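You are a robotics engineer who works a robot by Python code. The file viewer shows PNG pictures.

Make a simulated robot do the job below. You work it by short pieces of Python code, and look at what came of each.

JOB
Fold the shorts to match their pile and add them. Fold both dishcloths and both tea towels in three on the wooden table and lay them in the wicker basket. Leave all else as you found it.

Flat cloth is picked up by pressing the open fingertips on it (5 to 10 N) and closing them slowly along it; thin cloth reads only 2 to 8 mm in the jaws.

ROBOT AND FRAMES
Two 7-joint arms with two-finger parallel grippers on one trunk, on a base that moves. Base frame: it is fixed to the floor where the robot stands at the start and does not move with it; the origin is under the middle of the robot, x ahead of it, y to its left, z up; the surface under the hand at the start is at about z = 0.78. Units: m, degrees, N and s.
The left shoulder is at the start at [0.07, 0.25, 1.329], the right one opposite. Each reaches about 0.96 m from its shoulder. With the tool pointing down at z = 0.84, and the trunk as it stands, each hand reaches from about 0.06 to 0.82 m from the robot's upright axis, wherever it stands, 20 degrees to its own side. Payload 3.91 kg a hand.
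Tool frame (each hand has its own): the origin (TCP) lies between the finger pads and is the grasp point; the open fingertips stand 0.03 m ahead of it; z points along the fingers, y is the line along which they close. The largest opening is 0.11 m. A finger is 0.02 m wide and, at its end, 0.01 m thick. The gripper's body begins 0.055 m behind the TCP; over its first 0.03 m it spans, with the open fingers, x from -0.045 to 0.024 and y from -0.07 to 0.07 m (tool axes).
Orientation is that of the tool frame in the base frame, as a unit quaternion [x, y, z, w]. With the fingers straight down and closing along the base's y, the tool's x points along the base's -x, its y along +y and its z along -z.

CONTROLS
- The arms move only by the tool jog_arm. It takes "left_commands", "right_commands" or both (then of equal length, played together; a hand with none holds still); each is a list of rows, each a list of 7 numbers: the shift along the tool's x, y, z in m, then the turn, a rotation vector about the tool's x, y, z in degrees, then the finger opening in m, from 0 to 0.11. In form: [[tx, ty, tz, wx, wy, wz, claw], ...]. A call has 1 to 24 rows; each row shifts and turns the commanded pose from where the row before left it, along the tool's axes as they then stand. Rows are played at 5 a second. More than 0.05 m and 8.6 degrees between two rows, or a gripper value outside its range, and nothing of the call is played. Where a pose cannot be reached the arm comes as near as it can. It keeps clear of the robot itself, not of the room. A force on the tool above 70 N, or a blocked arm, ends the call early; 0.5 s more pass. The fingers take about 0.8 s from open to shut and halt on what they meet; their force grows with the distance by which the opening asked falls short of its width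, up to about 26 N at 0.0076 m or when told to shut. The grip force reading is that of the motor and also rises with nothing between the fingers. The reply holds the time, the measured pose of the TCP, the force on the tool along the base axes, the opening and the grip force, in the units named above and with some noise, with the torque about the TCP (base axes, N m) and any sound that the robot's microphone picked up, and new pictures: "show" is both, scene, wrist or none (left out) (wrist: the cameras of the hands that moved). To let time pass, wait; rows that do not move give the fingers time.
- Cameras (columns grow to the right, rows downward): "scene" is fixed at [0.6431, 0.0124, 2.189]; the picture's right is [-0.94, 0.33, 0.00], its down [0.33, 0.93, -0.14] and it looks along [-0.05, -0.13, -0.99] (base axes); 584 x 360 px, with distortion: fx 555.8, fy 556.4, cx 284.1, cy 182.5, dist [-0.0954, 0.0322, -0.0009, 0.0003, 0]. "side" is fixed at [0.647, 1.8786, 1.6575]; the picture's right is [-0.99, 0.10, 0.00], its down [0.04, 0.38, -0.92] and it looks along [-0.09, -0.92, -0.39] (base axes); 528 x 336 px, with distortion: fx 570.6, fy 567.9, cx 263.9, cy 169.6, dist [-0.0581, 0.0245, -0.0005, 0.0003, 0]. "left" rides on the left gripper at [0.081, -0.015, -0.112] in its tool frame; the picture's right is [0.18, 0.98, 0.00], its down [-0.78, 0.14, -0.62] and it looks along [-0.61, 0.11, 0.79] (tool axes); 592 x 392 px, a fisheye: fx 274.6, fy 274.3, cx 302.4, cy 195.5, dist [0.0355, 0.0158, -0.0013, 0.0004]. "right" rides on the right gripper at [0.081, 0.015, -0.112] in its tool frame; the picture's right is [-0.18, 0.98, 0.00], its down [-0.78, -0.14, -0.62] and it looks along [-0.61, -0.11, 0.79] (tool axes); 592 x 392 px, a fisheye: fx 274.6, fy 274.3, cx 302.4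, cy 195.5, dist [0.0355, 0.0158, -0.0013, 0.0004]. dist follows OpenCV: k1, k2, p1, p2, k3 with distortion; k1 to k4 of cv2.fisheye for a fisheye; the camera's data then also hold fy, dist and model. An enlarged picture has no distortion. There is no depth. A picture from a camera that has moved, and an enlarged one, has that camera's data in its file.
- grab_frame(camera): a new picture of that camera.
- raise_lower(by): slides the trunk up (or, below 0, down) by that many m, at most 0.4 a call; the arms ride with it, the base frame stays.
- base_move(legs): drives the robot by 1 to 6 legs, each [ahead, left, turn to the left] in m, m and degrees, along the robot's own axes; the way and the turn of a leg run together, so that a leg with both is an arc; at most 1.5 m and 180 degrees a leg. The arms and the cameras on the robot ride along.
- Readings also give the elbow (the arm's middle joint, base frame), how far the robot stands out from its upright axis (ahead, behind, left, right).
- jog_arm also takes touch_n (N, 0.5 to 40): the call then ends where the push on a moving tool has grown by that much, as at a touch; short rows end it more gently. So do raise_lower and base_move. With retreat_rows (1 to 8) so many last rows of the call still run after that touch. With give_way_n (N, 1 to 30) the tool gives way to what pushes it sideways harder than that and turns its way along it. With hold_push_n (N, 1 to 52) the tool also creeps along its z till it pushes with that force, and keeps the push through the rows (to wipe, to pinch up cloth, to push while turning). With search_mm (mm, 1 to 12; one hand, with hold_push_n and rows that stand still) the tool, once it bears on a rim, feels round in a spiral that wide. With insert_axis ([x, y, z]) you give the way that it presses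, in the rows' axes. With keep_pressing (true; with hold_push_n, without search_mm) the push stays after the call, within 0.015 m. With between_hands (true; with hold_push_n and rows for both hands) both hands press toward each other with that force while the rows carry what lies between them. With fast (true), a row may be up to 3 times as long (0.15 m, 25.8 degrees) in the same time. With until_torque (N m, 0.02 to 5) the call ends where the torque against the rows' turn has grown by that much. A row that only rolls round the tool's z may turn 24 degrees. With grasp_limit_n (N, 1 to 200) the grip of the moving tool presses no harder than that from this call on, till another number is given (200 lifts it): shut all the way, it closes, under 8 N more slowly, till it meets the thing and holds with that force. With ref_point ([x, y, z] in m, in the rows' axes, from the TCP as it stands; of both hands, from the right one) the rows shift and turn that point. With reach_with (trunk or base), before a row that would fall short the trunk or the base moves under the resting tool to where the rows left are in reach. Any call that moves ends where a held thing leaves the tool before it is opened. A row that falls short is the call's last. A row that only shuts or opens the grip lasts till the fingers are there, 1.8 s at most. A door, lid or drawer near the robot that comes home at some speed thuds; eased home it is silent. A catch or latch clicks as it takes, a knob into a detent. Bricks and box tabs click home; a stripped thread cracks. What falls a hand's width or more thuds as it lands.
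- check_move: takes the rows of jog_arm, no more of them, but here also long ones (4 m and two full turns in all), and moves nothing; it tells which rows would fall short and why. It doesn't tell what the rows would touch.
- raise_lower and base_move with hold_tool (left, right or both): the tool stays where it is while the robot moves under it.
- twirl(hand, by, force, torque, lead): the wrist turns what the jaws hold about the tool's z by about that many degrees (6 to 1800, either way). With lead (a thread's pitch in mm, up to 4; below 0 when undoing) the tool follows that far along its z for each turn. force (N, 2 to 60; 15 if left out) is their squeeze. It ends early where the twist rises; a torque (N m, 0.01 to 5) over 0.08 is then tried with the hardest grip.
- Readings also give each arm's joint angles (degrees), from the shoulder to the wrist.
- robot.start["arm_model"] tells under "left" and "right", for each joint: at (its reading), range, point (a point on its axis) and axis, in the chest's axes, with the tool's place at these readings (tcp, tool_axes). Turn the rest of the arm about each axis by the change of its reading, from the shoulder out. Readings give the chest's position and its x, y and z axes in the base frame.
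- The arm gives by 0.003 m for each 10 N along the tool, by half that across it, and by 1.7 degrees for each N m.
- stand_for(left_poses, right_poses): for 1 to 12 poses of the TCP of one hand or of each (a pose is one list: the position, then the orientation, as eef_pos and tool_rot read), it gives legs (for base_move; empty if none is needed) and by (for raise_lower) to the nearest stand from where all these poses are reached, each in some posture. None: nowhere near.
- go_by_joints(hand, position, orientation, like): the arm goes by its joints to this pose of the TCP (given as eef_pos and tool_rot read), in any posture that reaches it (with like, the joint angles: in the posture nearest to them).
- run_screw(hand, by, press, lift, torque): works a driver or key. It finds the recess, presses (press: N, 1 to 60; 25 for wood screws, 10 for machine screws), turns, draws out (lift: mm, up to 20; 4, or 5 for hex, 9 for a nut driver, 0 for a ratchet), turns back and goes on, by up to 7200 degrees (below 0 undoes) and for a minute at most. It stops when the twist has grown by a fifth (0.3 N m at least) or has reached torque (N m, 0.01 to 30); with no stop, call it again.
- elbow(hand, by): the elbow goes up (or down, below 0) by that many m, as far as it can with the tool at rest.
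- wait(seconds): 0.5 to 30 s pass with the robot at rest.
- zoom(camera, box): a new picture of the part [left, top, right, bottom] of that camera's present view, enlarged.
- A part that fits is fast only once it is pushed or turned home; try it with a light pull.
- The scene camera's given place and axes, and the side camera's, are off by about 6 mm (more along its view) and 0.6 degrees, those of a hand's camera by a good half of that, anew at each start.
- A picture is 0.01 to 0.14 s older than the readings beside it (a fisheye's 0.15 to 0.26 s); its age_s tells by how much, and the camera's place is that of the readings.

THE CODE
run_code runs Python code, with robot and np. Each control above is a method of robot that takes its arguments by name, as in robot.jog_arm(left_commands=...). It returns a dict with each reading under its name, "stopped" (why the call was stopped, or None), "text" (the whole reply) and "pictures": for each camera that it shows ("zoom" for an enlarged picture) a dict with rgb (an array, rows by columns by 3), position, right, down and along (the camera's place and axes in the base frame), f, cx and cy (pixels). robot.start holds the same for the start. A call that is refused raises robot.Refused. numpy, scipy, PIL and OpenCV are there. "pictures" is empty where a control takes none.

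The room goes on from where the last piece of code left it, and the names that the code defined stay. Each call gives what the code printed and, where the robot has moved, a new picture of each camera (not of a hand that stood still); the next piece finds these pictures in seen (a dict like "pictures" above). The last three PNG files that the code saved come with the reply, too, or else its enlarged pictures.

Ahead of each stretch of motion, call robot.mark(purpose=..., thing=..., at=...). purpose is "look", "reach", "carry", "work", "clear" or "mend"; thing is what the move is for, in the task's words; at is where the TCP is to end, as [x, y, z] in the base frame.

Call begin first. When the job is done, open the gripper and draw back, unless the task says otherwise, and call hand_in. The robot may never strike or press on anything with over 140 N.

Request:
begin()

```text
The code runs in /workdir/runs/start0.
clock: 0.0
left_eef_pos: [0.5304, 0.1265, 0.9418]
left_tool_rot: [0.002, 1.0, 0.004, -0.003]
left_ft_force: [0.0, 0.0, 0.0]
left_wrist_torque: [0.0, 0.0, 0.0]
left_width: 0.11
left_gripper_force: 0.1
left_joint angles: [47.1, 30.8, -64.1, 102.6, 54.8, -98.1, 60.7]
left_elbow: [0.3339, 0.4391, 1.096]
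right_eef_pos: [0.4222, -0.2681, 0.9119]
right_tool_rot: [-0.002, 1.0, -0.003, -0.004]
right_ft_force: [0.0, 0.0, 0.0]
right_wrist_torque: [0.0, 0.0, 0.0]
right_width: 0.11
right_gripper_force: 0.1
right_joint angles: [3.0, 24.5, -14.2, 120.6, 26.9, -115.2, 26.0]
right_elbow: [0.1091, -0.411, 0.965]
trunk travel left (down, up): [-0.764, 0.176]
robot x, y, heading: [-0.0047, -0.0012, -0.0]
stands out: [0.59, 0.29, 0.52, 0.49]
chest position: [0.004, -0.0004, 1.3288]
chest axes: [[1.0, 0.0, -0.003], [0.0, 1.0, 0.0002], [0.003, -0.0002, 1.0]]
at 0 s; pictures: scene, right, left, side
```

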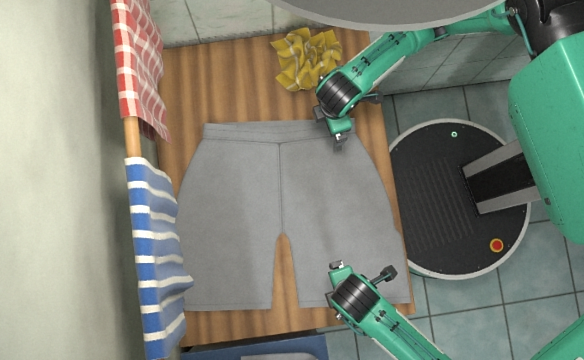

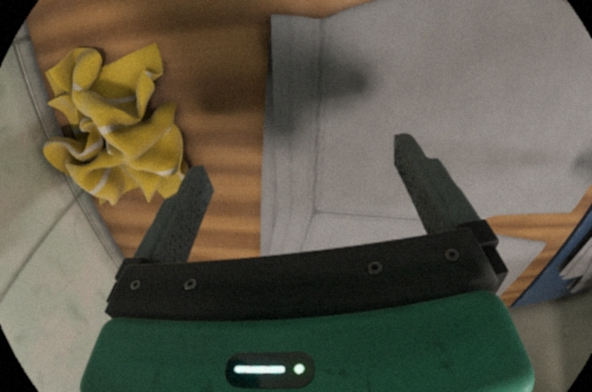

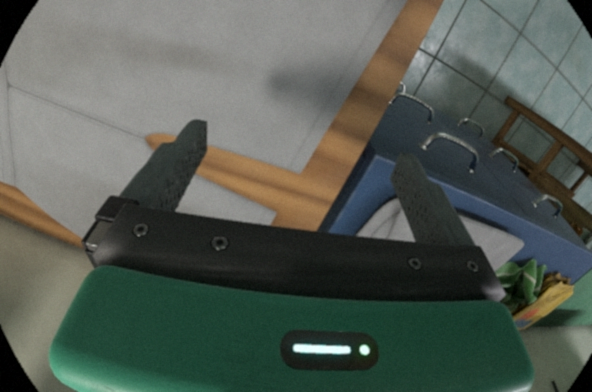

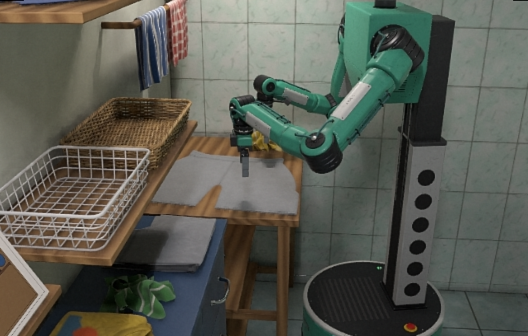

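```python
import numpy as np, cv2, json
from PIL import Image
print(robot.start.keys())
for k,v in robot.start['pictures'].items():
    print(k,{kk:(vv if kk!='rgb' else vv.shape) for kk,vv in v.items()})
print(robot.start['arm_model'])
def save(img,name,s=1):
    im=Image.fromarray(np.asarray(img).astype(np.uint8))
    if s!=1: im=im.resize((int(im.width*s),int(im.height*s)),Image.LANCZOS)
    im.save(name)
r=robot.zoom(camera='side',box=[0,0,528,336])
print(r['pictures']['zoom']['rgb'].shape)
z1=robot.zoom(camera='side',box=[0,0,264,168])
z2=robot.zoom(camera='side',box=[60,168,324,336])
print(z1['text'])
```

```text
dict_keys(['stopped', 'text', 'clock', 'left_eef_pos', 'left_tool_rot', 'left_ft_force', 'left_wrist_torque', 'left_width', 'left_gripper_force', 'left_joint angles', 'left_elbow', 'right_eef_pos', 'right_tool_rot', 'right_ft_force', 'right_wrist_torque', 'right_width', 'right_gripper_force', 'right_joint angles', 'right_elbow', 'trunk travel left (down, up)', 'robot x, y, heading', 'stands out', 'chest position', 'chest axes', 'pictures', 'arm_model'])
scene {'position': array([0.6431, 0.0124, 2.189 ]), 'right': array([-0.9441,  0.3295,  0.    ]), 'down': array([ 0.3263,  0.9349, -0.1395]), 'along': array([-0.046 , -0.1317, -0.9902]), 'f': 555.8, 'cx': 284.1, 'cy': 182.5, 'fy': 556.4, 'dist': array([-0.0954,  0.0322, -0.0009,  0.0003,  0.    ]), 'model': 'radial', 'age_s': 0.036, 'rgb': (360, 584, 3)}
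right {'position': array([ 0.342 , -0.2521,  1.025 ]), 'right': array([ 0.1746,  0.9846, -0.0072]), 'down': array([ 0.781 , -0.1341,  0.6099]), 'along': array([ 0.5996, -0.112 , -0.7924]), 'f': 274.6, 'cx': 302.4, 'cy': 195.5, 'fy': 274.3, 'dist': array([ 0.0355,  0.0158, -0.0013,  0.0004]), 'model': 'fisheye', 'age_s': 0.181, 'rgb': (392, 592, 3)}
left {'position': array([0.4488, 0.1108, 1.0541]), 'right': array([-0.1746,  0.9846,  0.0071]), 'down': array([0.7792, 0.1337, 0.6124]), 'along': array([ 0.602 ,  0.1125, -0.7905]), 'f': 274.6, 'cx': 302.4, 'cy': 195.5, 'fy': 274.3, 'dist': array([ 0.0355,  0.0158, -0.0013,  0.0004]), 'model': 'fisheye', 'age_s': 0.183, 'rgb': (392, 592, 3)}
side {'position': array([0.647 , 1.8786, 1.6575]), 'right': array([-0.995 ,  0.0999,  0.    ]), 'down': array([ 0.0386,  0.3849, -0.9221]), 'along': array([-0.0921, -0.9175, -0.3868]), 'f': 570.6, 'cx': 263.9, 'cy': 169.6, 'fy': 567.9, 'dist': array([-0.0581,  0.0245, -0.0005,  0.0003,  0.    ]), 'model': 'radial', 'age_s': 0.039, 'rgb': (336, 528, 3)}
{'left': {'at': [47.11, 30.76, -64.11, 102.58, 54.83, -98.07, 60.72], 'range': [[-66.0, 170.0], [-23.0, 147.0], [-147.0, 147.0], [2.0, 144.0], [-164.0, 164.0], [-115.0, 115.0], [-172.0, 172.0]], 'point': [[0.066, 0.1747, 0.0005], [0.066, 0.2503, 0.0005], [0.1417, 0.3116, -0.0695], [0.3312, 0.4393, -0.2326], [0.4033, 0.3434, -0.2279], [0.5244, 0.1255, -0.1937], [0.5245, 0.1259, -0.2487]], 'axis': [[0.0, -1.0, 0.0002], [0.6784, 0.0001, 0.7347], [-0.6313, -0.5113, 0.5831], [-0.4463, -0.3754, -0.8123], [-0.4815, 0.8659, -0.1357], [-0.8737, -0.4865, -0.0043], [-0.0014, -0.0063, 1.0]], 'slides': [False, False, False, False, False, False, False], 'tcp': [0.5247, 0.1267, -0.3837], 'tool_axes': [[-1.0, 0.0031, -0.0014], [0.0031, 1.0, 0.0063], [0.0014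, 0.0063, -1.0]]}, 'right': {'at': [3.01, 24.45, -14.2, 120.59, 26.9, -115.16, 26.03], 'range': [[-66.0, 170.0], [-23.0, 147.0], [-147.0, 147.0], [2.0, 144.0], [-164.0, 164.0], [-115.0, 115.0], [-172.0, 172.0]], 'point': [[0.066, -0.1741, 0.0006], [0.066, -0.2497, 0.0006], [0.072, -0.2994, -0.1085], [0.1057, -0.4109, -0.3639], [0.2126, -0.3681, -0.3301], [0.417, -0.2667, -0.2241], [0.4169, -0.267, -0.2791]], 'axis': [[0.0, -1.0, 0.0002], [-0.9985, 0.0, -0.0555], [0.0505, -0.4141, -0.9088], [0.2226, -0.8824, 0.4144], [0.8124, 0.4029, 0.4216], [0.4424, -0.8968, 0.0047], [-0.0014, -0.0059, -1.0]], 'slides': [False, False, False, False, False, False, False], 'tcp': [0.4167, -0.2678, -0.4141], 'tool_axes': [[-1.0, -0.0039, 0.0015], [-0.0039, 1.0, -0.0059], [-0.0014, -0.0059, -1.0]]}}
(335, 528, 3)
1.96 times; it has an f, cx and cy of its own
at 0 s; pictures: 002_zoom.png, 003_zoom.png, 004_zoom.png
```

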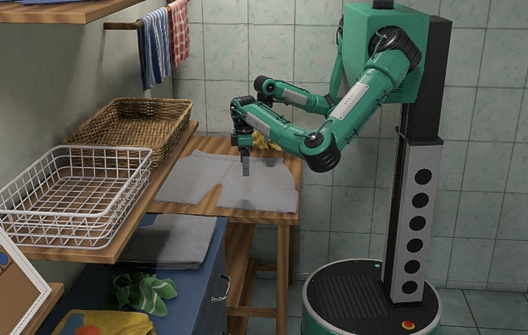

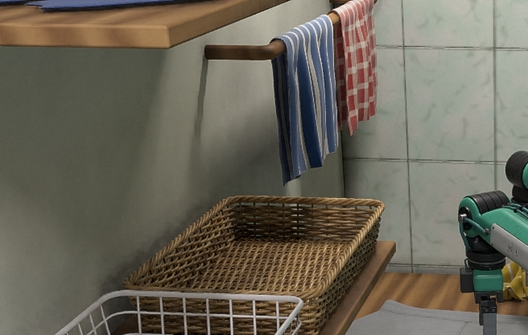

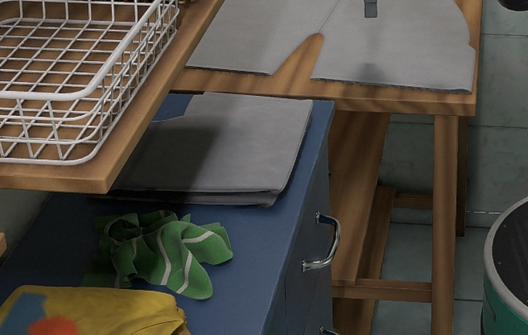

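```python
z=robot.zoom(camera='side',box=[100,205,250,300]); save(z['pictures']['zoom']['rgb'],'a.png',2)
z=robot.zoom(camera='scene',box=[100,0,450,360]); save(z['pictures']['zoom']['rgb'],'b.png',2.5)
z=robot.zoom(camera='left',box=[320,100,592,380]); save(z['pictures']['zoom']['rgb'],'c.png',2)
print(z['pictures']['zoom'].keys())
```

```text
dict_keys(['position', 'right', 'down', 'along', 'f', 'cx', 'cy', 'age_s', 'rgb'])
at 0 s; pictures: a.png, b.png, c.png
```

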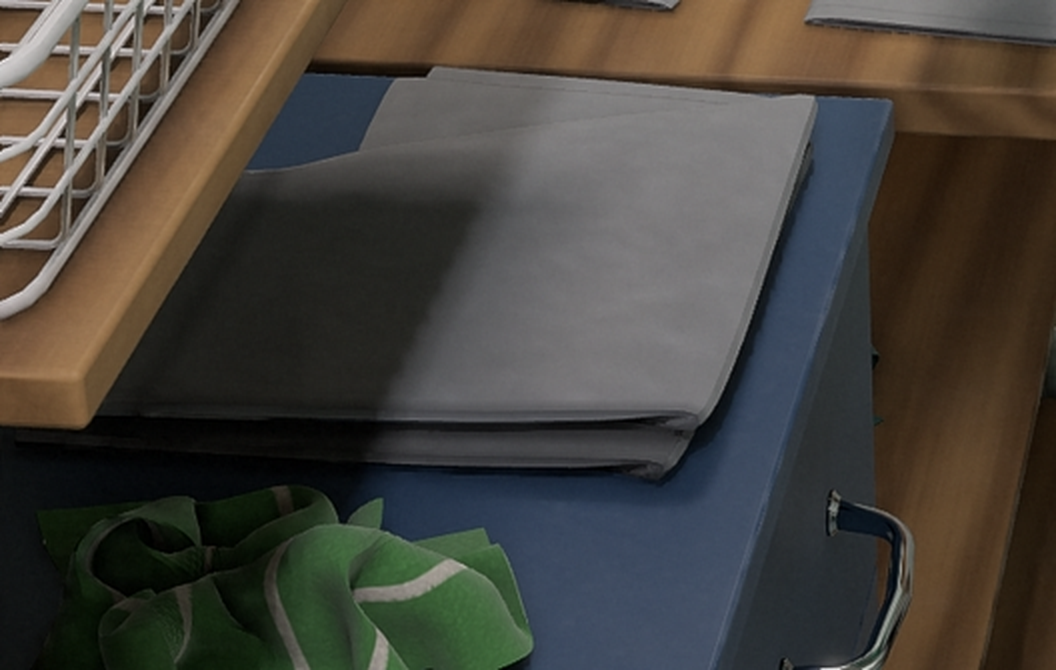

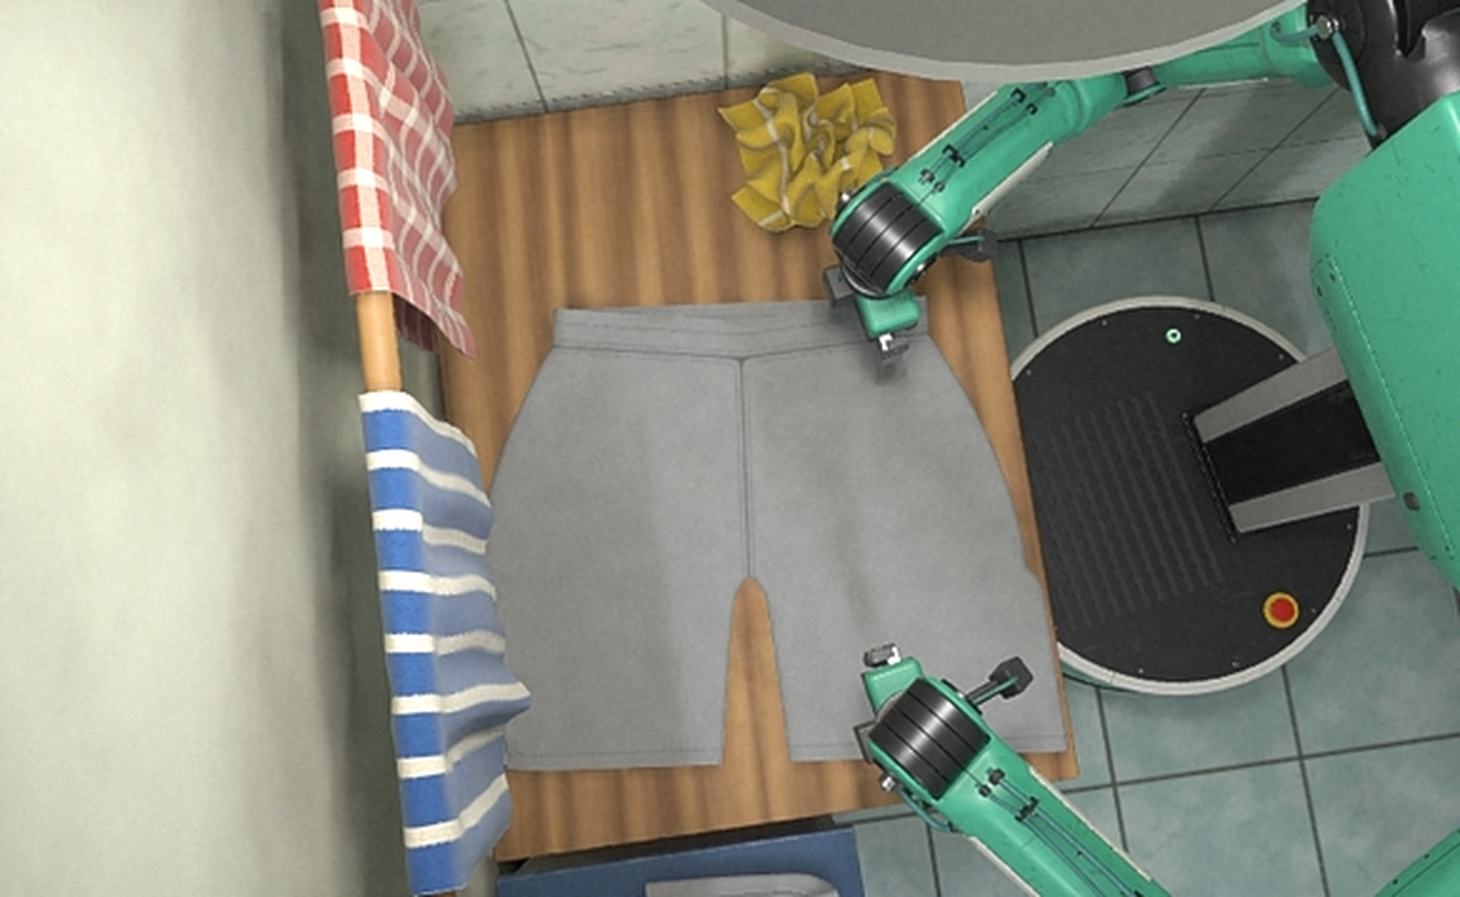

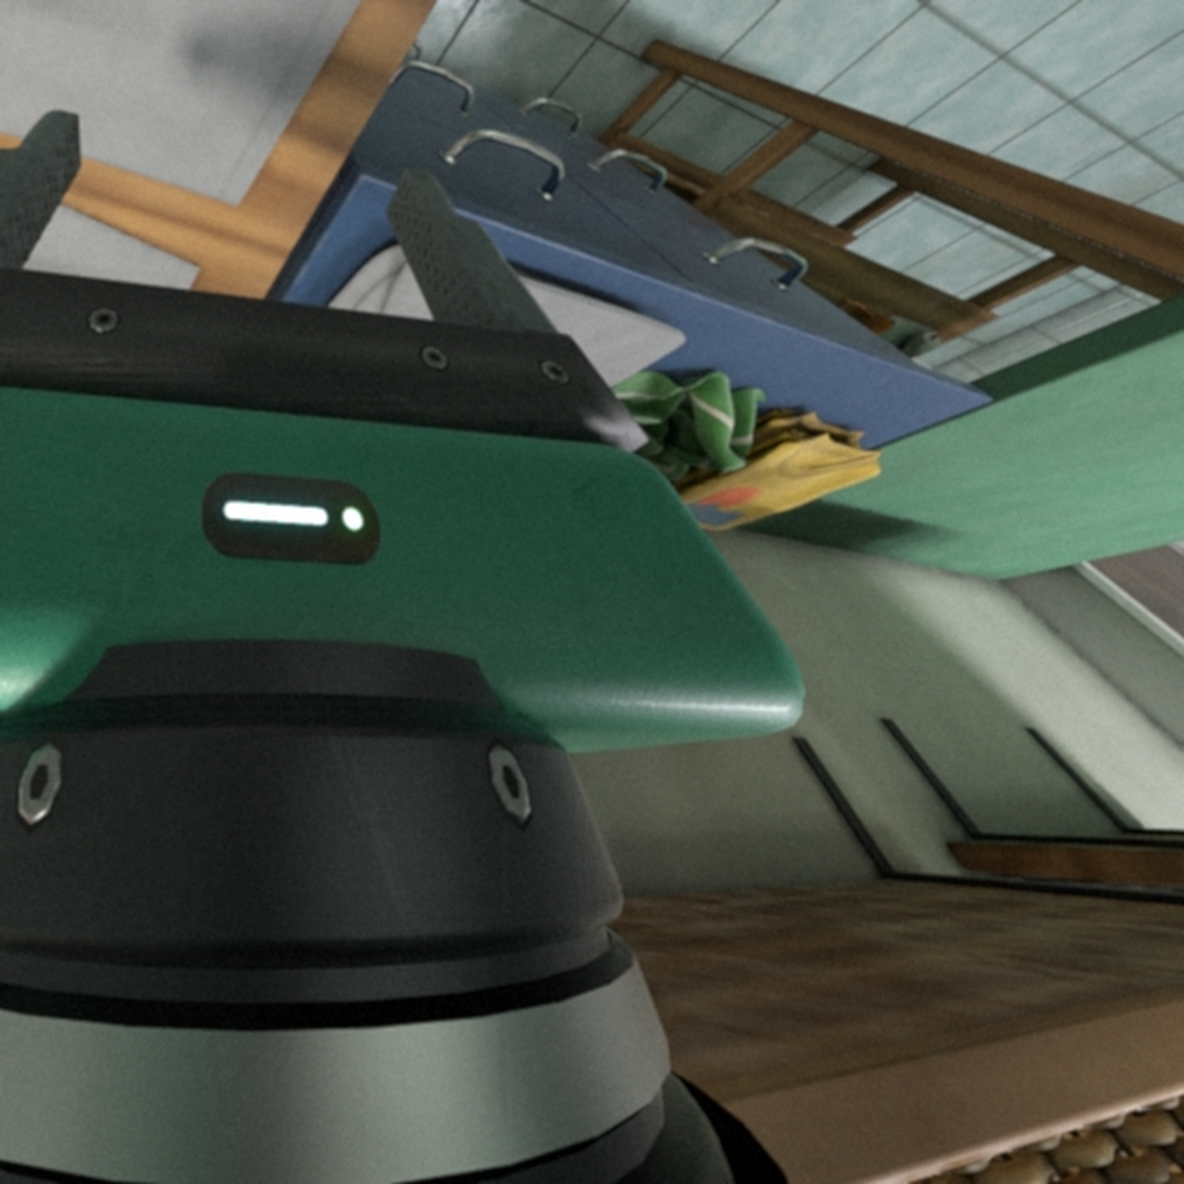

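```python
from scipy.spatial.transform import Rotation as R
def camR(c): return np.array([c['right'],c['down'],c['along']],float)
def proj(c,P):
    P=np.atleast_2d(np.asarray(P,float)); X=(P-np.array(c['position']))@camR(c).T
    f=c['f']; fy=c.get('fy',f); m=c.get('model',None); d=c.get('dist',None)
    if m=='fisheye':
        r=np.hypot(X[:,0],X[:,1]); th=np.arctan2(r,X[:,2])
        td=th*(1+d[0]*th**2+d[1]*th**4+d[2]*th**6+d[3]*th**8)
        s=td/np.maximum(r,1e-9); x=X[:,0]*s; y=X[:,1]*s
    else:
        zz=np.where(X[:,2]>1e-3,X[:,2],np.nan)
        x=X[:,0]/zz; y=X[:,1]/zz
        if d is not None:
            r2=x*x+y*y; k=1+d[0]*r2+d[1]*r2**2+d[4]*r2**3
            x,y=x*k+2*d[2]*x*y+d[3]*(r2+2*x*x), y*k+d[2]*(r2+2*y*y)+2*d[3]*x*y
    return np.stack([f*x+c['cx'],fy*y+c['cy']],1)
def ray(c,u,v):
    f=c['f']; fy=c.get('fy',f); m=c.get('model',None); d=c.get('dist',None)
    x=(u-c['cx'])/f; y=(v-c['cy'])/fy
    if m=='fisheye':
        td=np.hypot(x,y); th=td
        for _ in range(30):
            th=td/(1+d[0]*th**2+d[1]*th**4+d[2]*th**6+d[3]*th**8)
        s=np.sin(th)/max(td,1e-9); D=np.array([x*s,y*s,np.cos(th)])
    else:
        if d is not None:
            K=np.array([[f,0,c['cx']],[0,fy,c['cy']],[0,0,1]])
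            x,y=cv2.undistortPoints(np.array([[[u,v]]],float),K,np.array(d,float))[0,0]
        D=np.array([x,y,1.])
    D=D@camR(c); return D/np.linalg.norm(D)
def onz(c,u,v,z):
    D=ray(c,u,v); p=np.array(c['position']); return p+D*(z-p[2])/D[2]
def tri(obs):
    A=np.zeros((3,3)); b=np.zeros(3)
    for c,u,v in obs:
        D=ray(c,u,v); M=np.eye(3)-np.outer(D,D); A+=M; b+=M@np.array(c['position'])
    P=np.linalg.solve(A,b)
    return P,[float(np.linalg.norm(np.cross(P-np.array(c['position']),ray(c,u,v)))) for c,u,v in obs]
def ortho(c,z,xr,yr,res=0.001,grid=0.05,name=None):
    # up = +x, left = +y
    xs=np.arange(xr[1],xr[0],-res); ys=np.arange(yr[1],yr[0],-res)
    Y,X=np.meshgrid(ys,xs); P=np.stack([X.ravel(),Y.ravel(),np.full(X.size,z)],1)
    uv=np.nan_to_num(proj(c,P),nan=-10).astype(np.float32).reshape(X.shape+(2,))
    im=cv2.remap(np.ascontiguousarray(c['rgb']),uv[...,0],uv[...,1],cv2.INTER_CUBIC)
    if grid:
        ov=im.copy()
        for gx in np.arange(np.ceil(xr[0]/grid)*grid,xr[1],grid):
            r=int(round((xr[1]-gx)/res)); cv2.line(ov,(0,r),(im.shape[1],r),(0,255,255),1)
        for gy in np.arange(np.ceil(yr[0]/grid)*grid,yr[1],grid):
            r=int(round((yr[1]-gy)/res)); cv2.line(ov,(r,0),(r,im.shape[0]),(0,255,255),1)
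        im=cv2.addWeighted(ov,0.25,im,0.75,0)
        for gx in np.arange(np.ceil(xr[0]/grid)*grid,xr[1],grid):
            r=int(round((xr[1]-gx)/res)); cv2.putText(im,'%.2f'%gx,(2,r-2),cv2.FONT_HERSHEY_SIMPLEX,0.4,(255,255,0),1)
        for gy in np.arange(np.ceil(yr[0]/grid)*grid,yr[1],grid):
            r=int(round((yr[1]-gy)/res)); cv2.putText(im,'%.2f'%gy,(r-16,12),cv2.FONT_HERSHEY_SIMPLEX,0.4,(255,255,0),1)
    if name: save(im,name)
    return im
S0=robot.start['pictures']
zs=robot.zoom(camera='scene',box=[100,0,450,360])['pictures']['zoom']
print({k:v for k,v in zs.items() if k!='rgb'},zs['rgb'].shape)
ortho(S0['scene'],0.78,(0.1,1.15),(-0.8,0.45),name='a.png')
ortho(S0['side'],0.78,(0.1,1.15),(-0.8,0.45),name='b.png')
```

```text
{'position': array([0.6431, 0.0124, 2.189 ]), 'right': array([-0.9441,  0.3295,  0.    ]), 'down': array([ 0.3263,  0.9349, -0.1395]), 'along': array([-0.046 , -0.1317, -0.9902]), 'f': 544.5, 'cx': 301.2, 'cy': 181.9, 'age_s': 0.036} (359, 584, 3)
at 0 s; pictures: a.png, b.png
```

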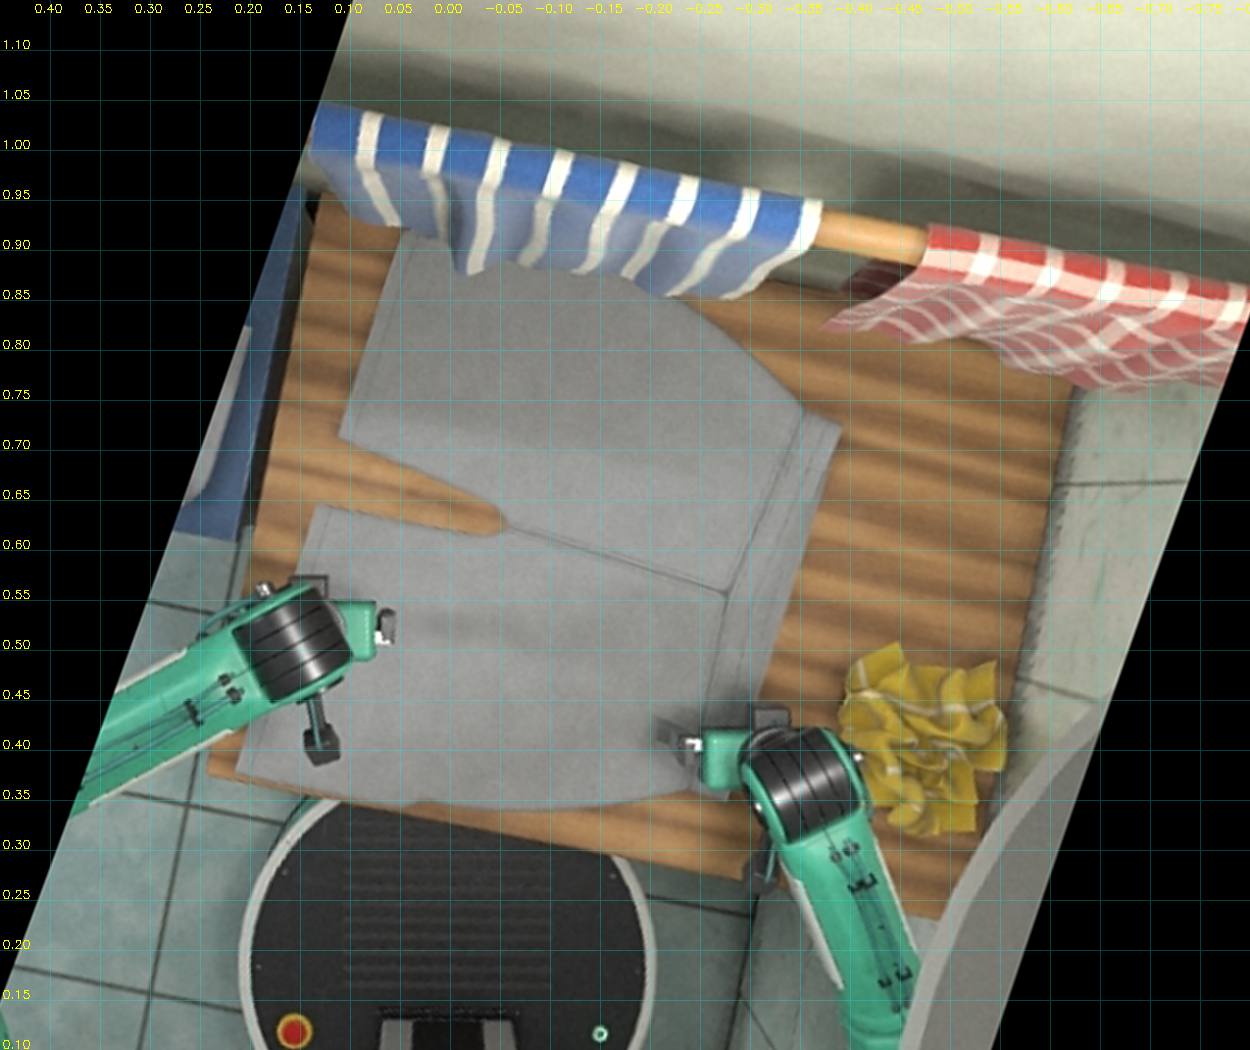

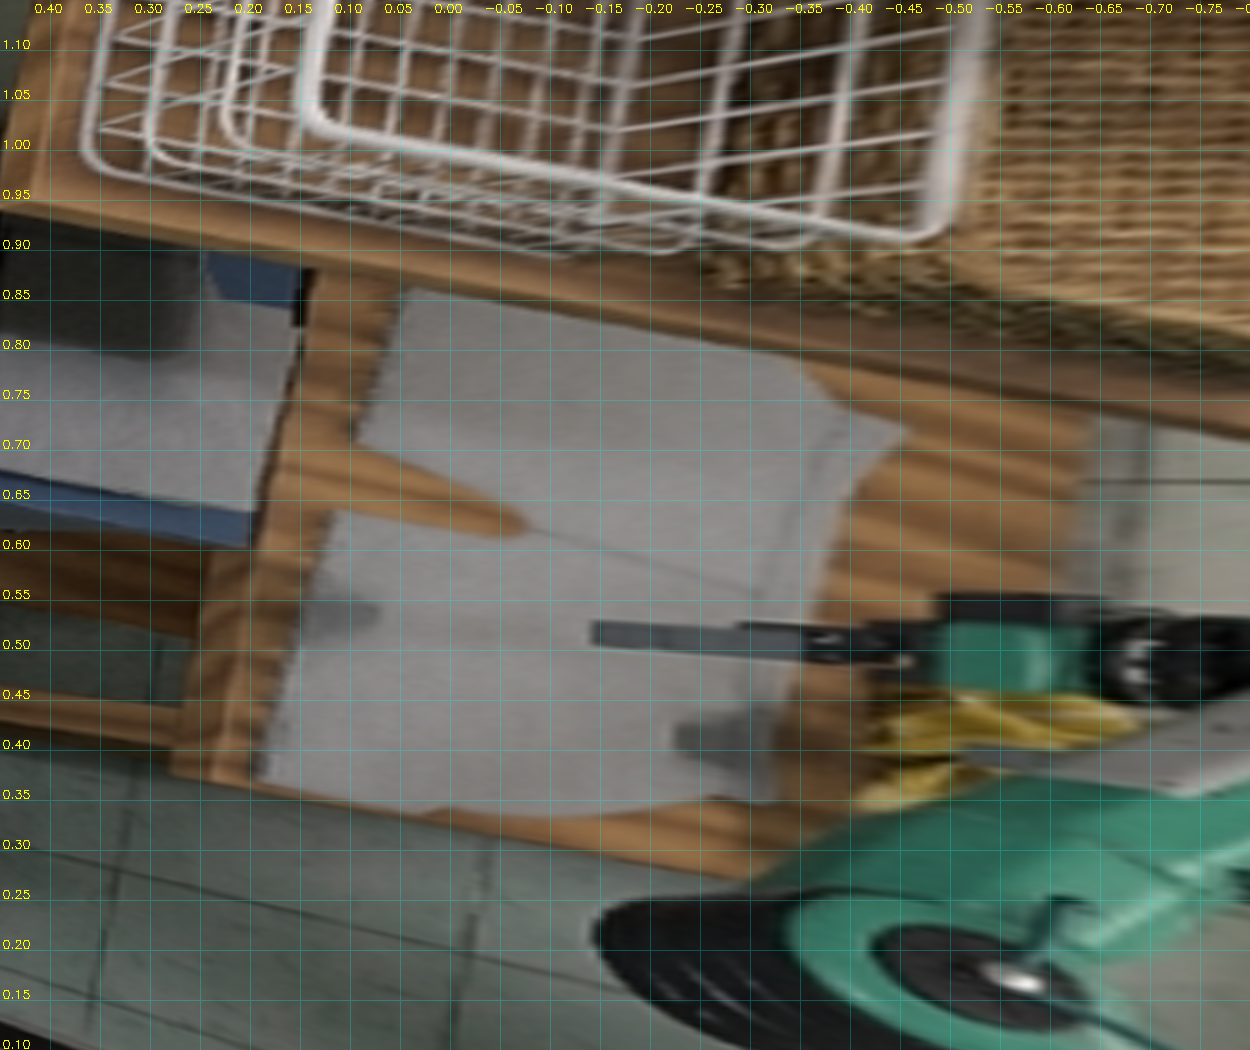

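```python
def zm(cam,box,name=None,s=2,gamma=1):
    z=robot.zoom(camera=cam,box=box)['pictures']['zoom']
    if name: save(255*(z['rgb']/255.)**gamma,name,s)
    return z
zp1=zm('side',[135,205,223,261],'a.png',2.5,0.7)
zp2=zm('side',[110,230,198,286],'b.png',2.5,0.5)
zp3=zm('scene',[220,300,340,360],'c.png',2.5,0.8)
```

```text
at 0 s; pictures: a.png, b.png, c.png
```

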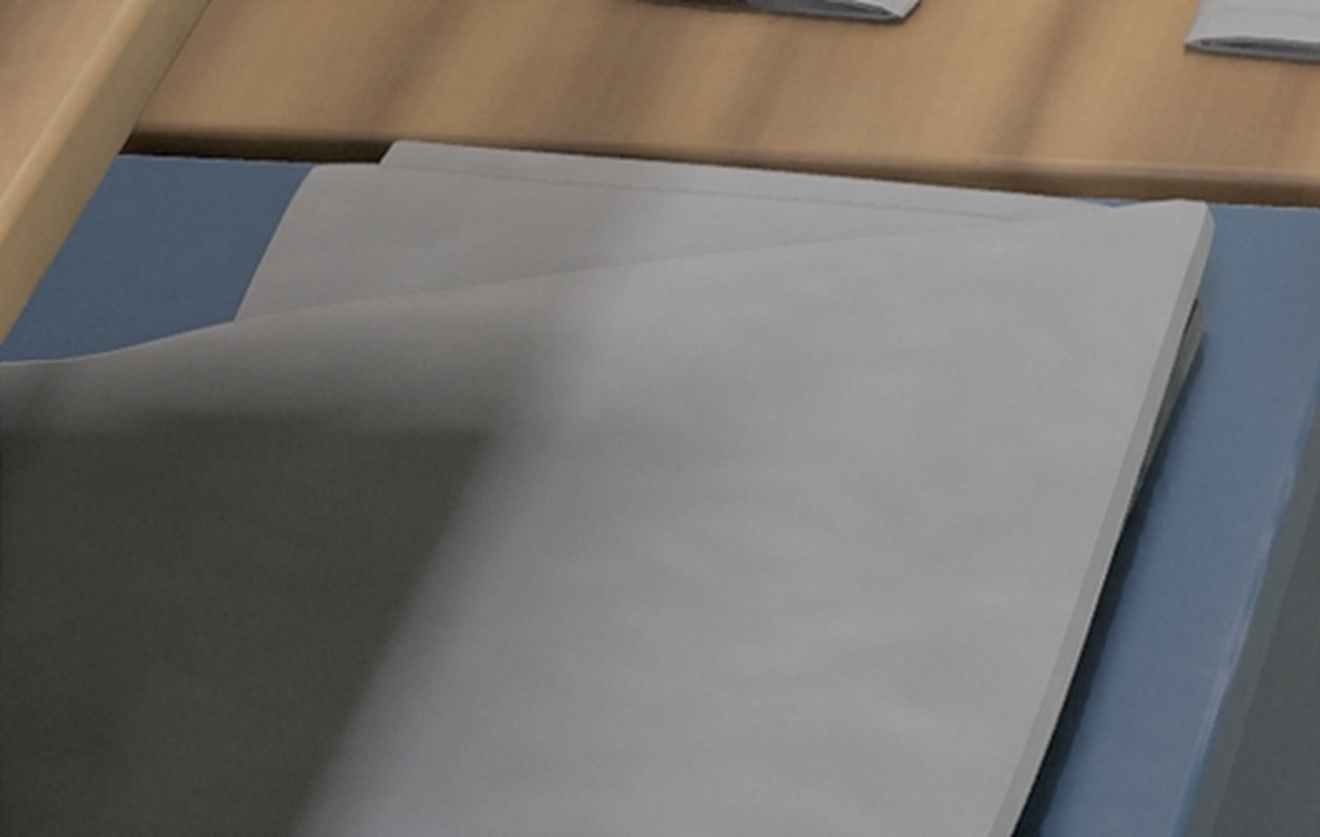

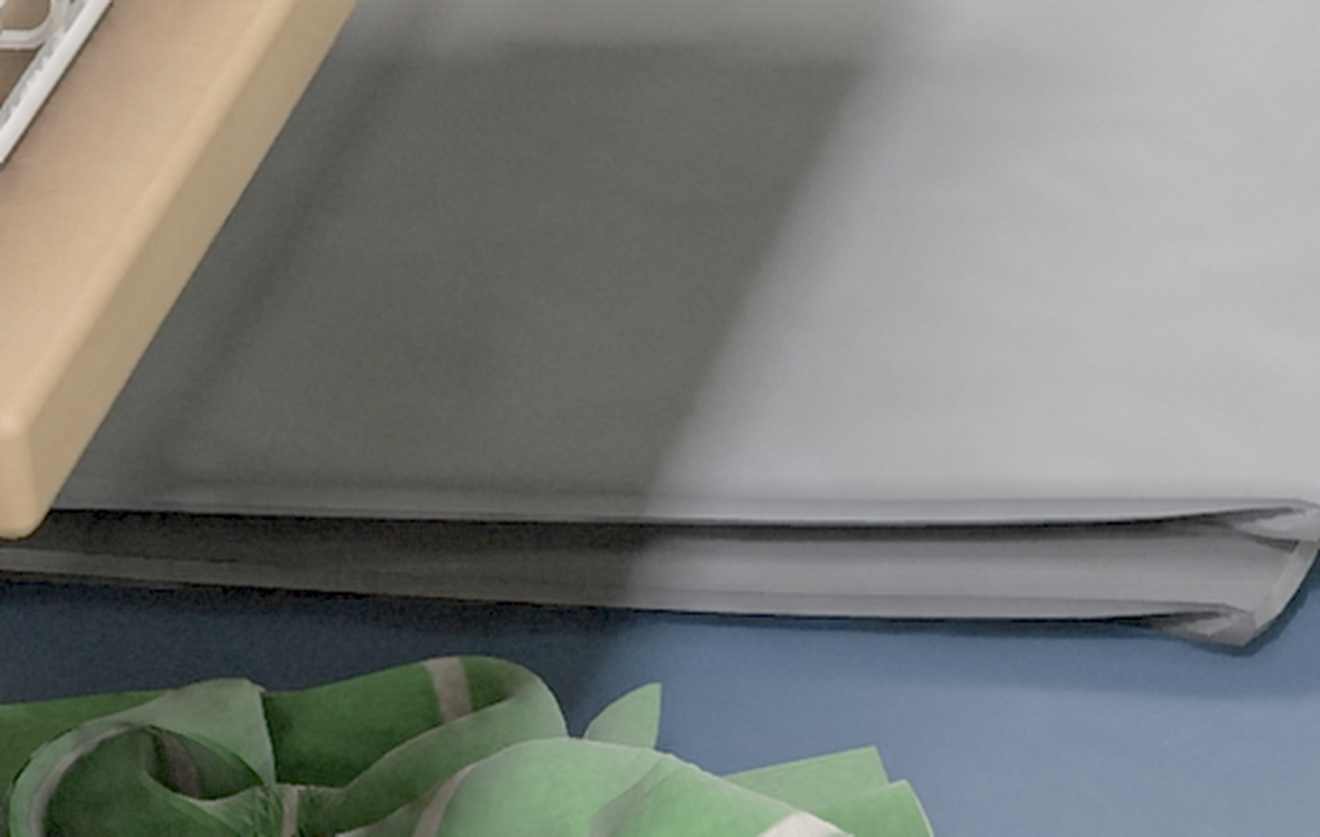

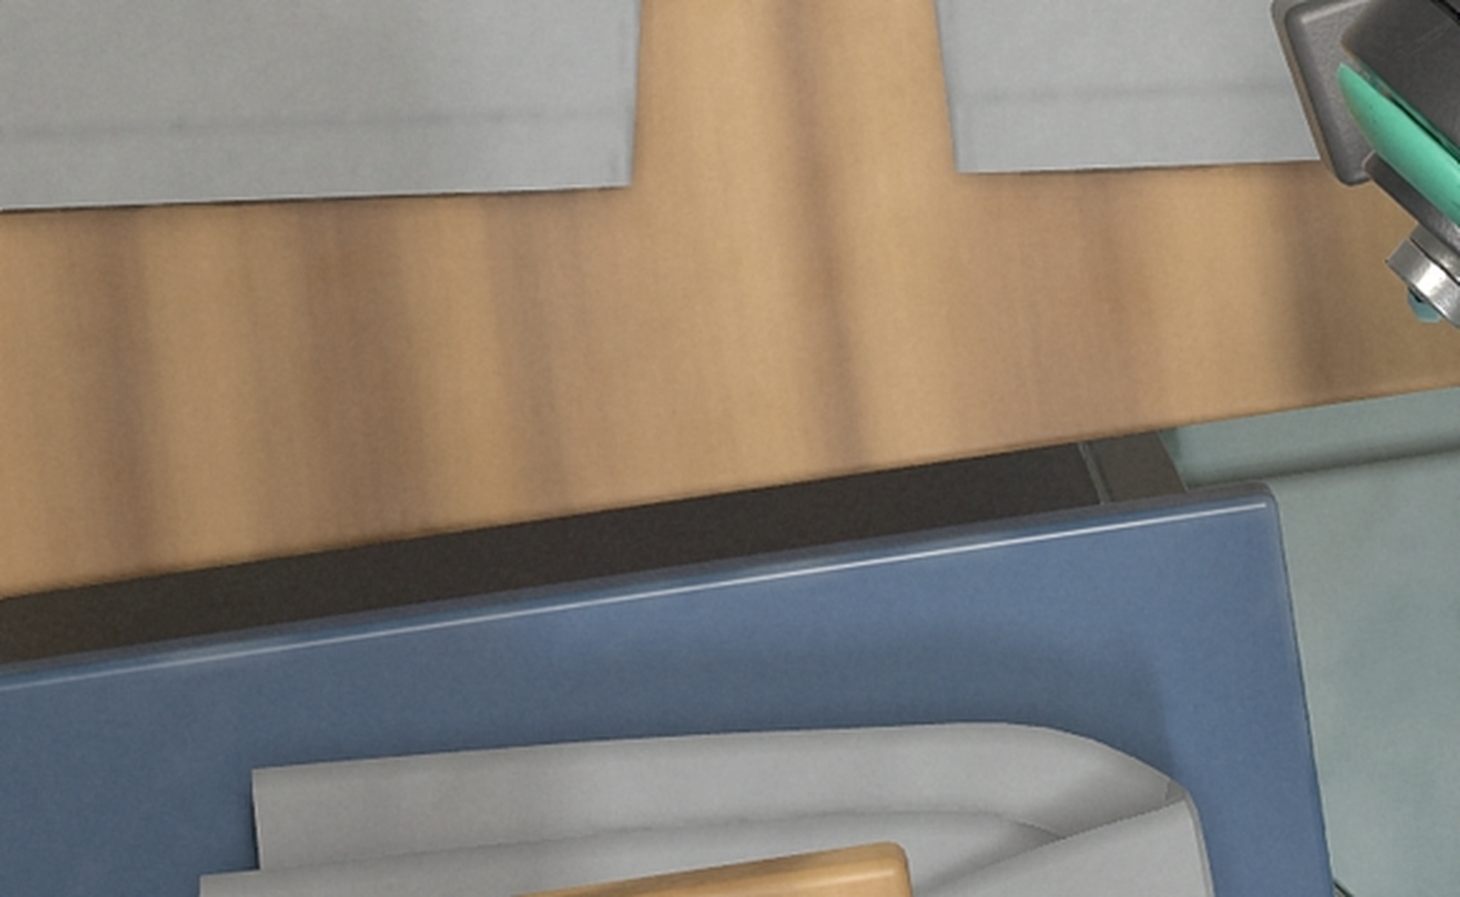

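```python
zc=zm('side',[100,205,250,300])
print('cab corner',tri([(zp3,1270/2.5,492/2.5),(zc,892/2,100/2)]))
print('pile corner',tri([(zp3,253/2.5,770/2.5),(zp1,398/2.5,142/2.5)]))
print('pile corner2',tri([(zp3,200/2.5,876/2.5),(zp1,315/2.5,168/2.5)]))
print('pile corner3',tri([(zp3,1187/2.5,800/2.5),(zp1,1205/2.5,203/2.5)]))
print('hem corner',tri([(zp3,630/2.5,186/2.5),(zp1,900/2.5,18/2.5)]))
print('hem corner',tri([(zp3,958/2.5,171/2.5),(zp1,1186/2.5,42/2.5)]))
TH=np.radians(-11.1)
U=np.array([np.cos(TH),np.sin(TH),0]); V=np.array([-np.sin(TH),np.cos(TH),0]); Z=np.array([0,0,1.])
def W(u,v,z): return u*U+v*V+z*Z
def Q(p): p=np.asarray(p); return np.array([p@U,p@V,p[2]])
def rcam(c):
    d=dict(c)
    for k in ['position','right','down','along']: d[k]=Q(c[k])
    return d
def orr(c,z,ur,vr,res=0.001,grid=0.05,name=None): return ortho(rcam(c),z,ur,vr,res,grid,name)
zc2=dict(zc); zc2['rgb']=(255*(zc['rgb']/255.)**0.6).astype(np.uint8)
orr(zc2,0.81,(0.5,1.0),(0.3,0.85),res=0.0006,name='a.png')
orr(zs,0.78,(0.25,1.05),(-0.55,0.4),res=0.0008,name='b.png');
```

```text
cab corner (array([0.60484377, 0.21542483, 0.78386549]), [0.0029959924631868325, 0.002995992463186774])
pile corner (array([0.81714658, 0.19634216, 0.80277452]), [0.002025774312089359, 0.002025774312089321])
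pile corner2 (array([0.8336215 , 0.21192405, 0.80525351]), [0.0017595578680074085, 0.0017595578680074707])
pile corner3 (array([0.64160177, 0.26188029, 0.81241333]), [0.002756852313296226, 0.0027568523132962975])
hem corner (array([0.70897019, 0.11418788, 0.78705268]), [0.0022117962153970433, 0.0022117962153972762])
hem corner (array([0.6439179 , 0.13355447, 0.78714497]), [0.0027287204857051237, 0.0027287204857052052])
at 0 s; pictures: a.png, b.png
```

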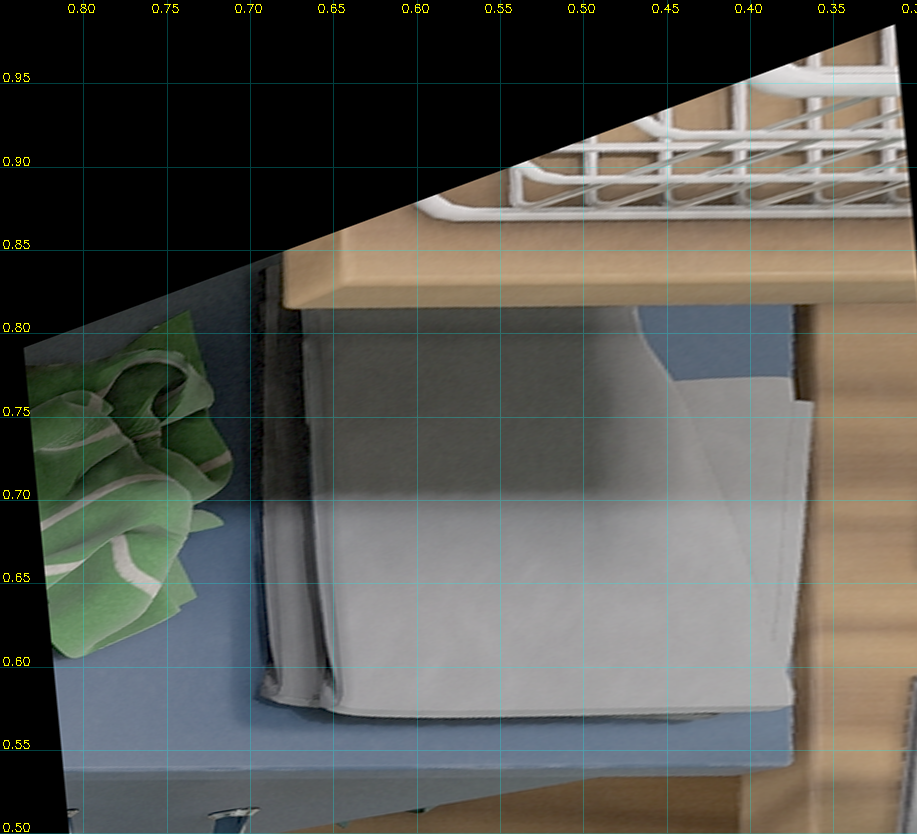

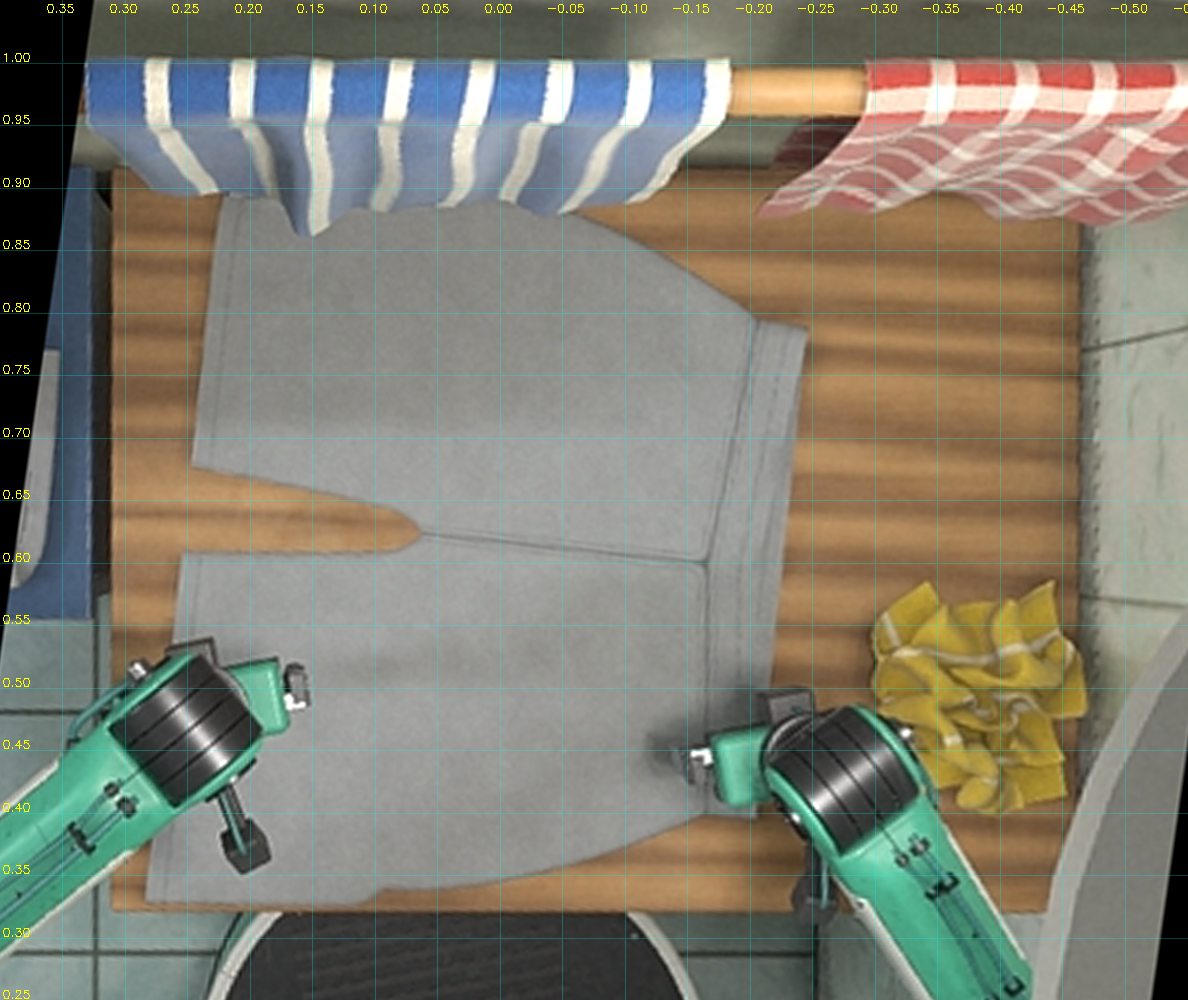

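```python
zr=zm('side',[90,0,220,100],'a.png',2.5,0.8)
zb=zm('side',[50,85,210,200],'b.png',2.5,0.8)
zt=zm('side',[0,0,150,95],'c.png',2,0.8)
```

```text
at 0 s; pictures: a.png, b.png, c.png
```

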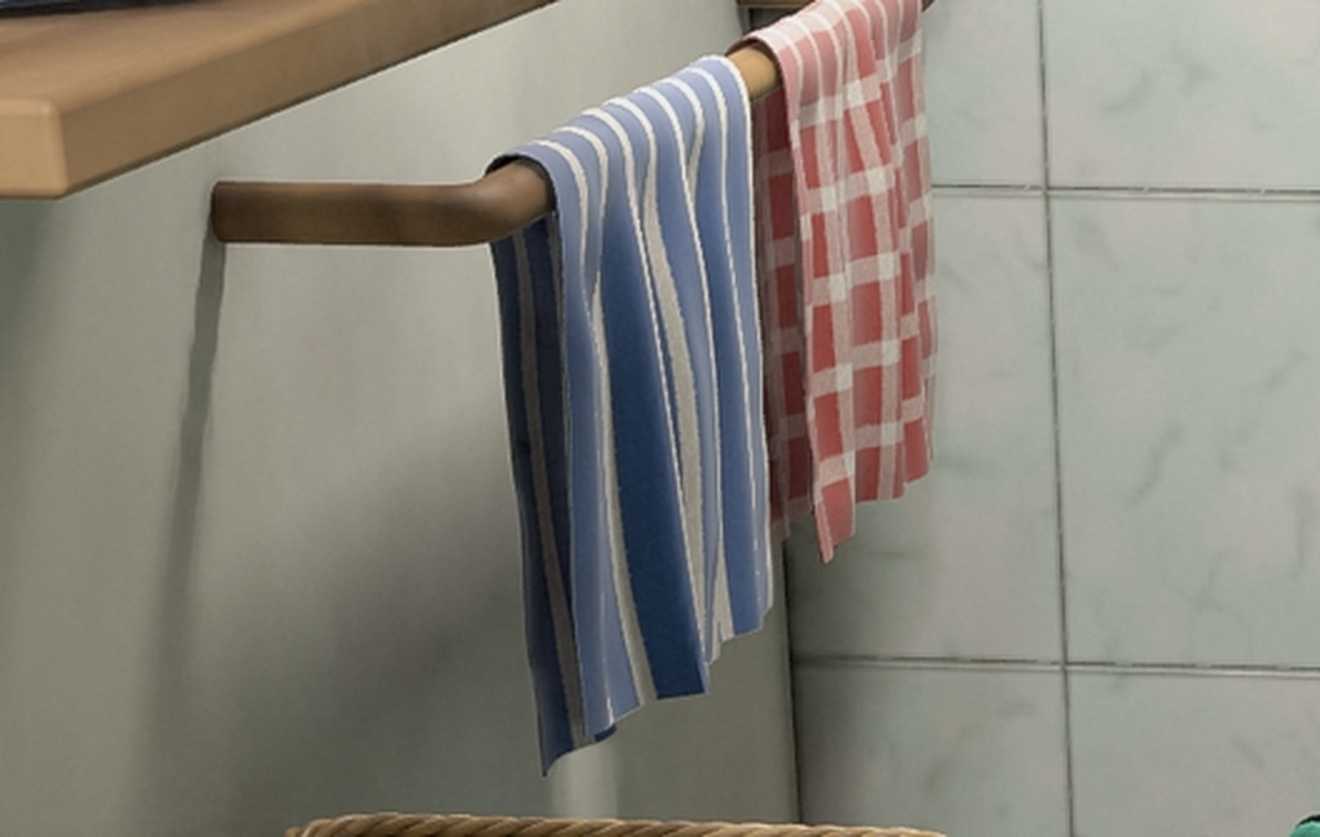

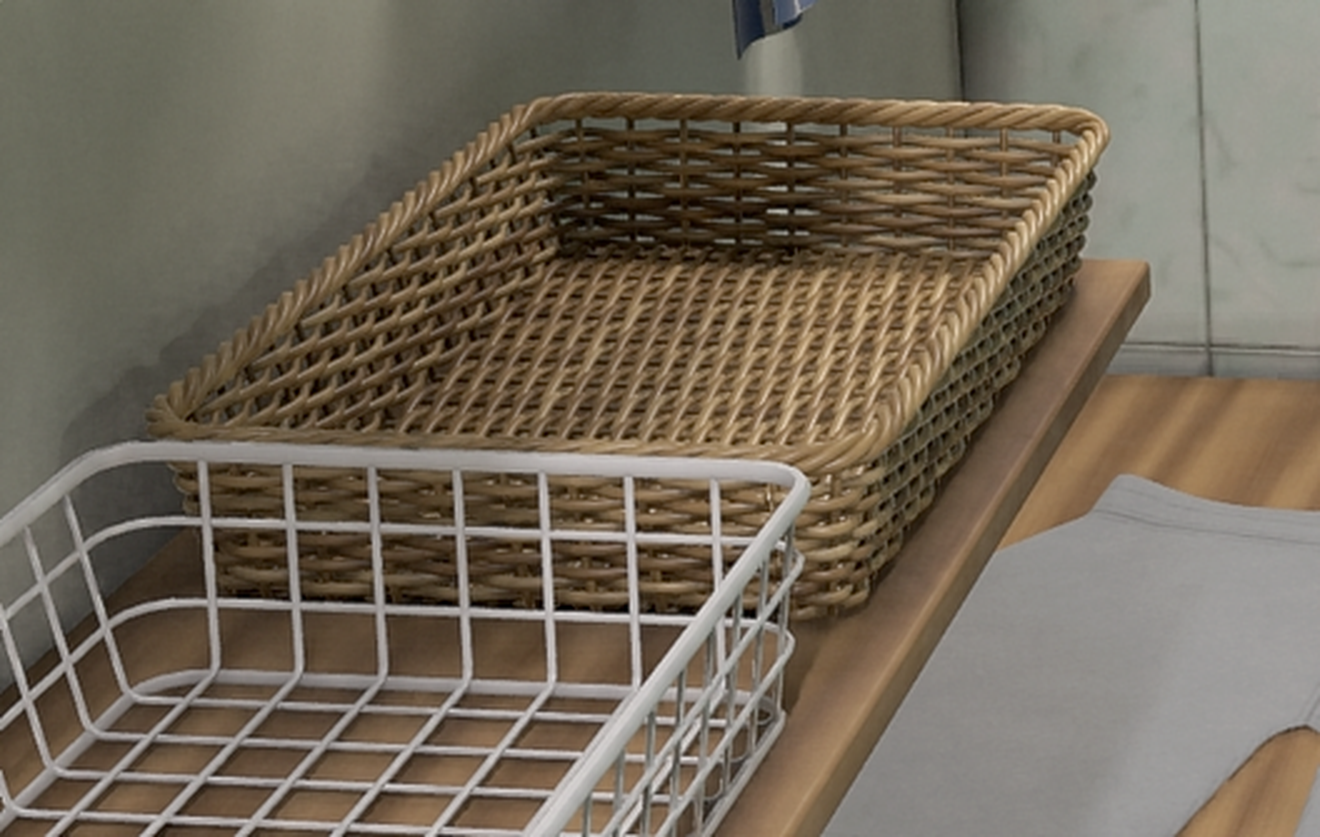

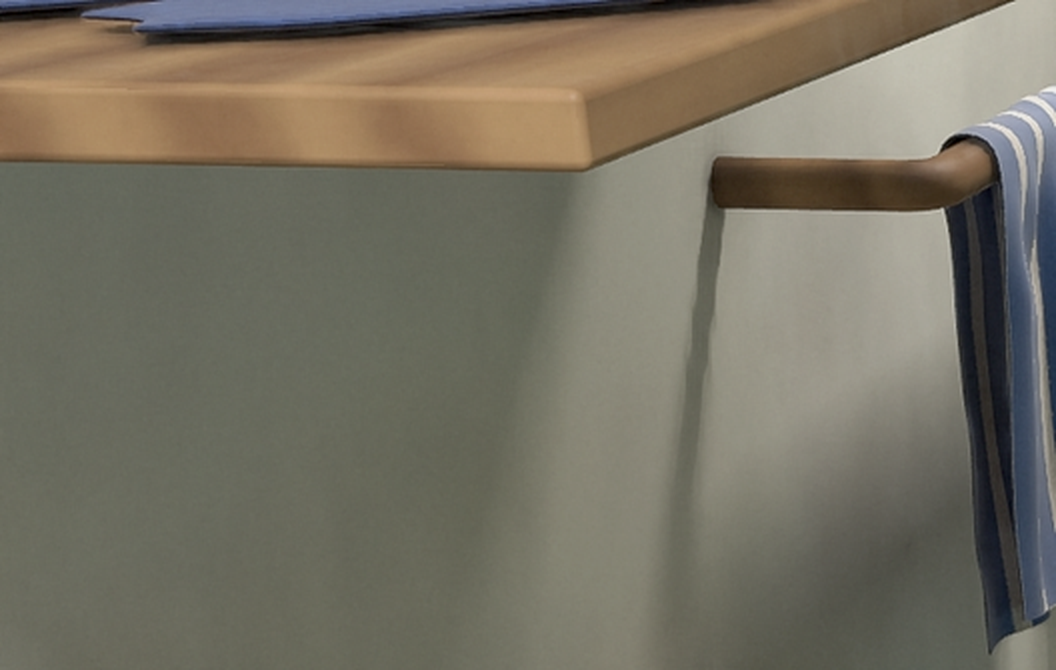

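```python
zl=zm('side',[0,200,240,336],'a.png',2.5,0.7)
zr2=zm('scene',[80,140,240,360],'b.png',2.5,0.8)
zr3=zm('scene',[80,0,240,180],'c.png',2.5,0.8)
```

```text
at 0 s; pictures: a.png, b.png, c.png
```

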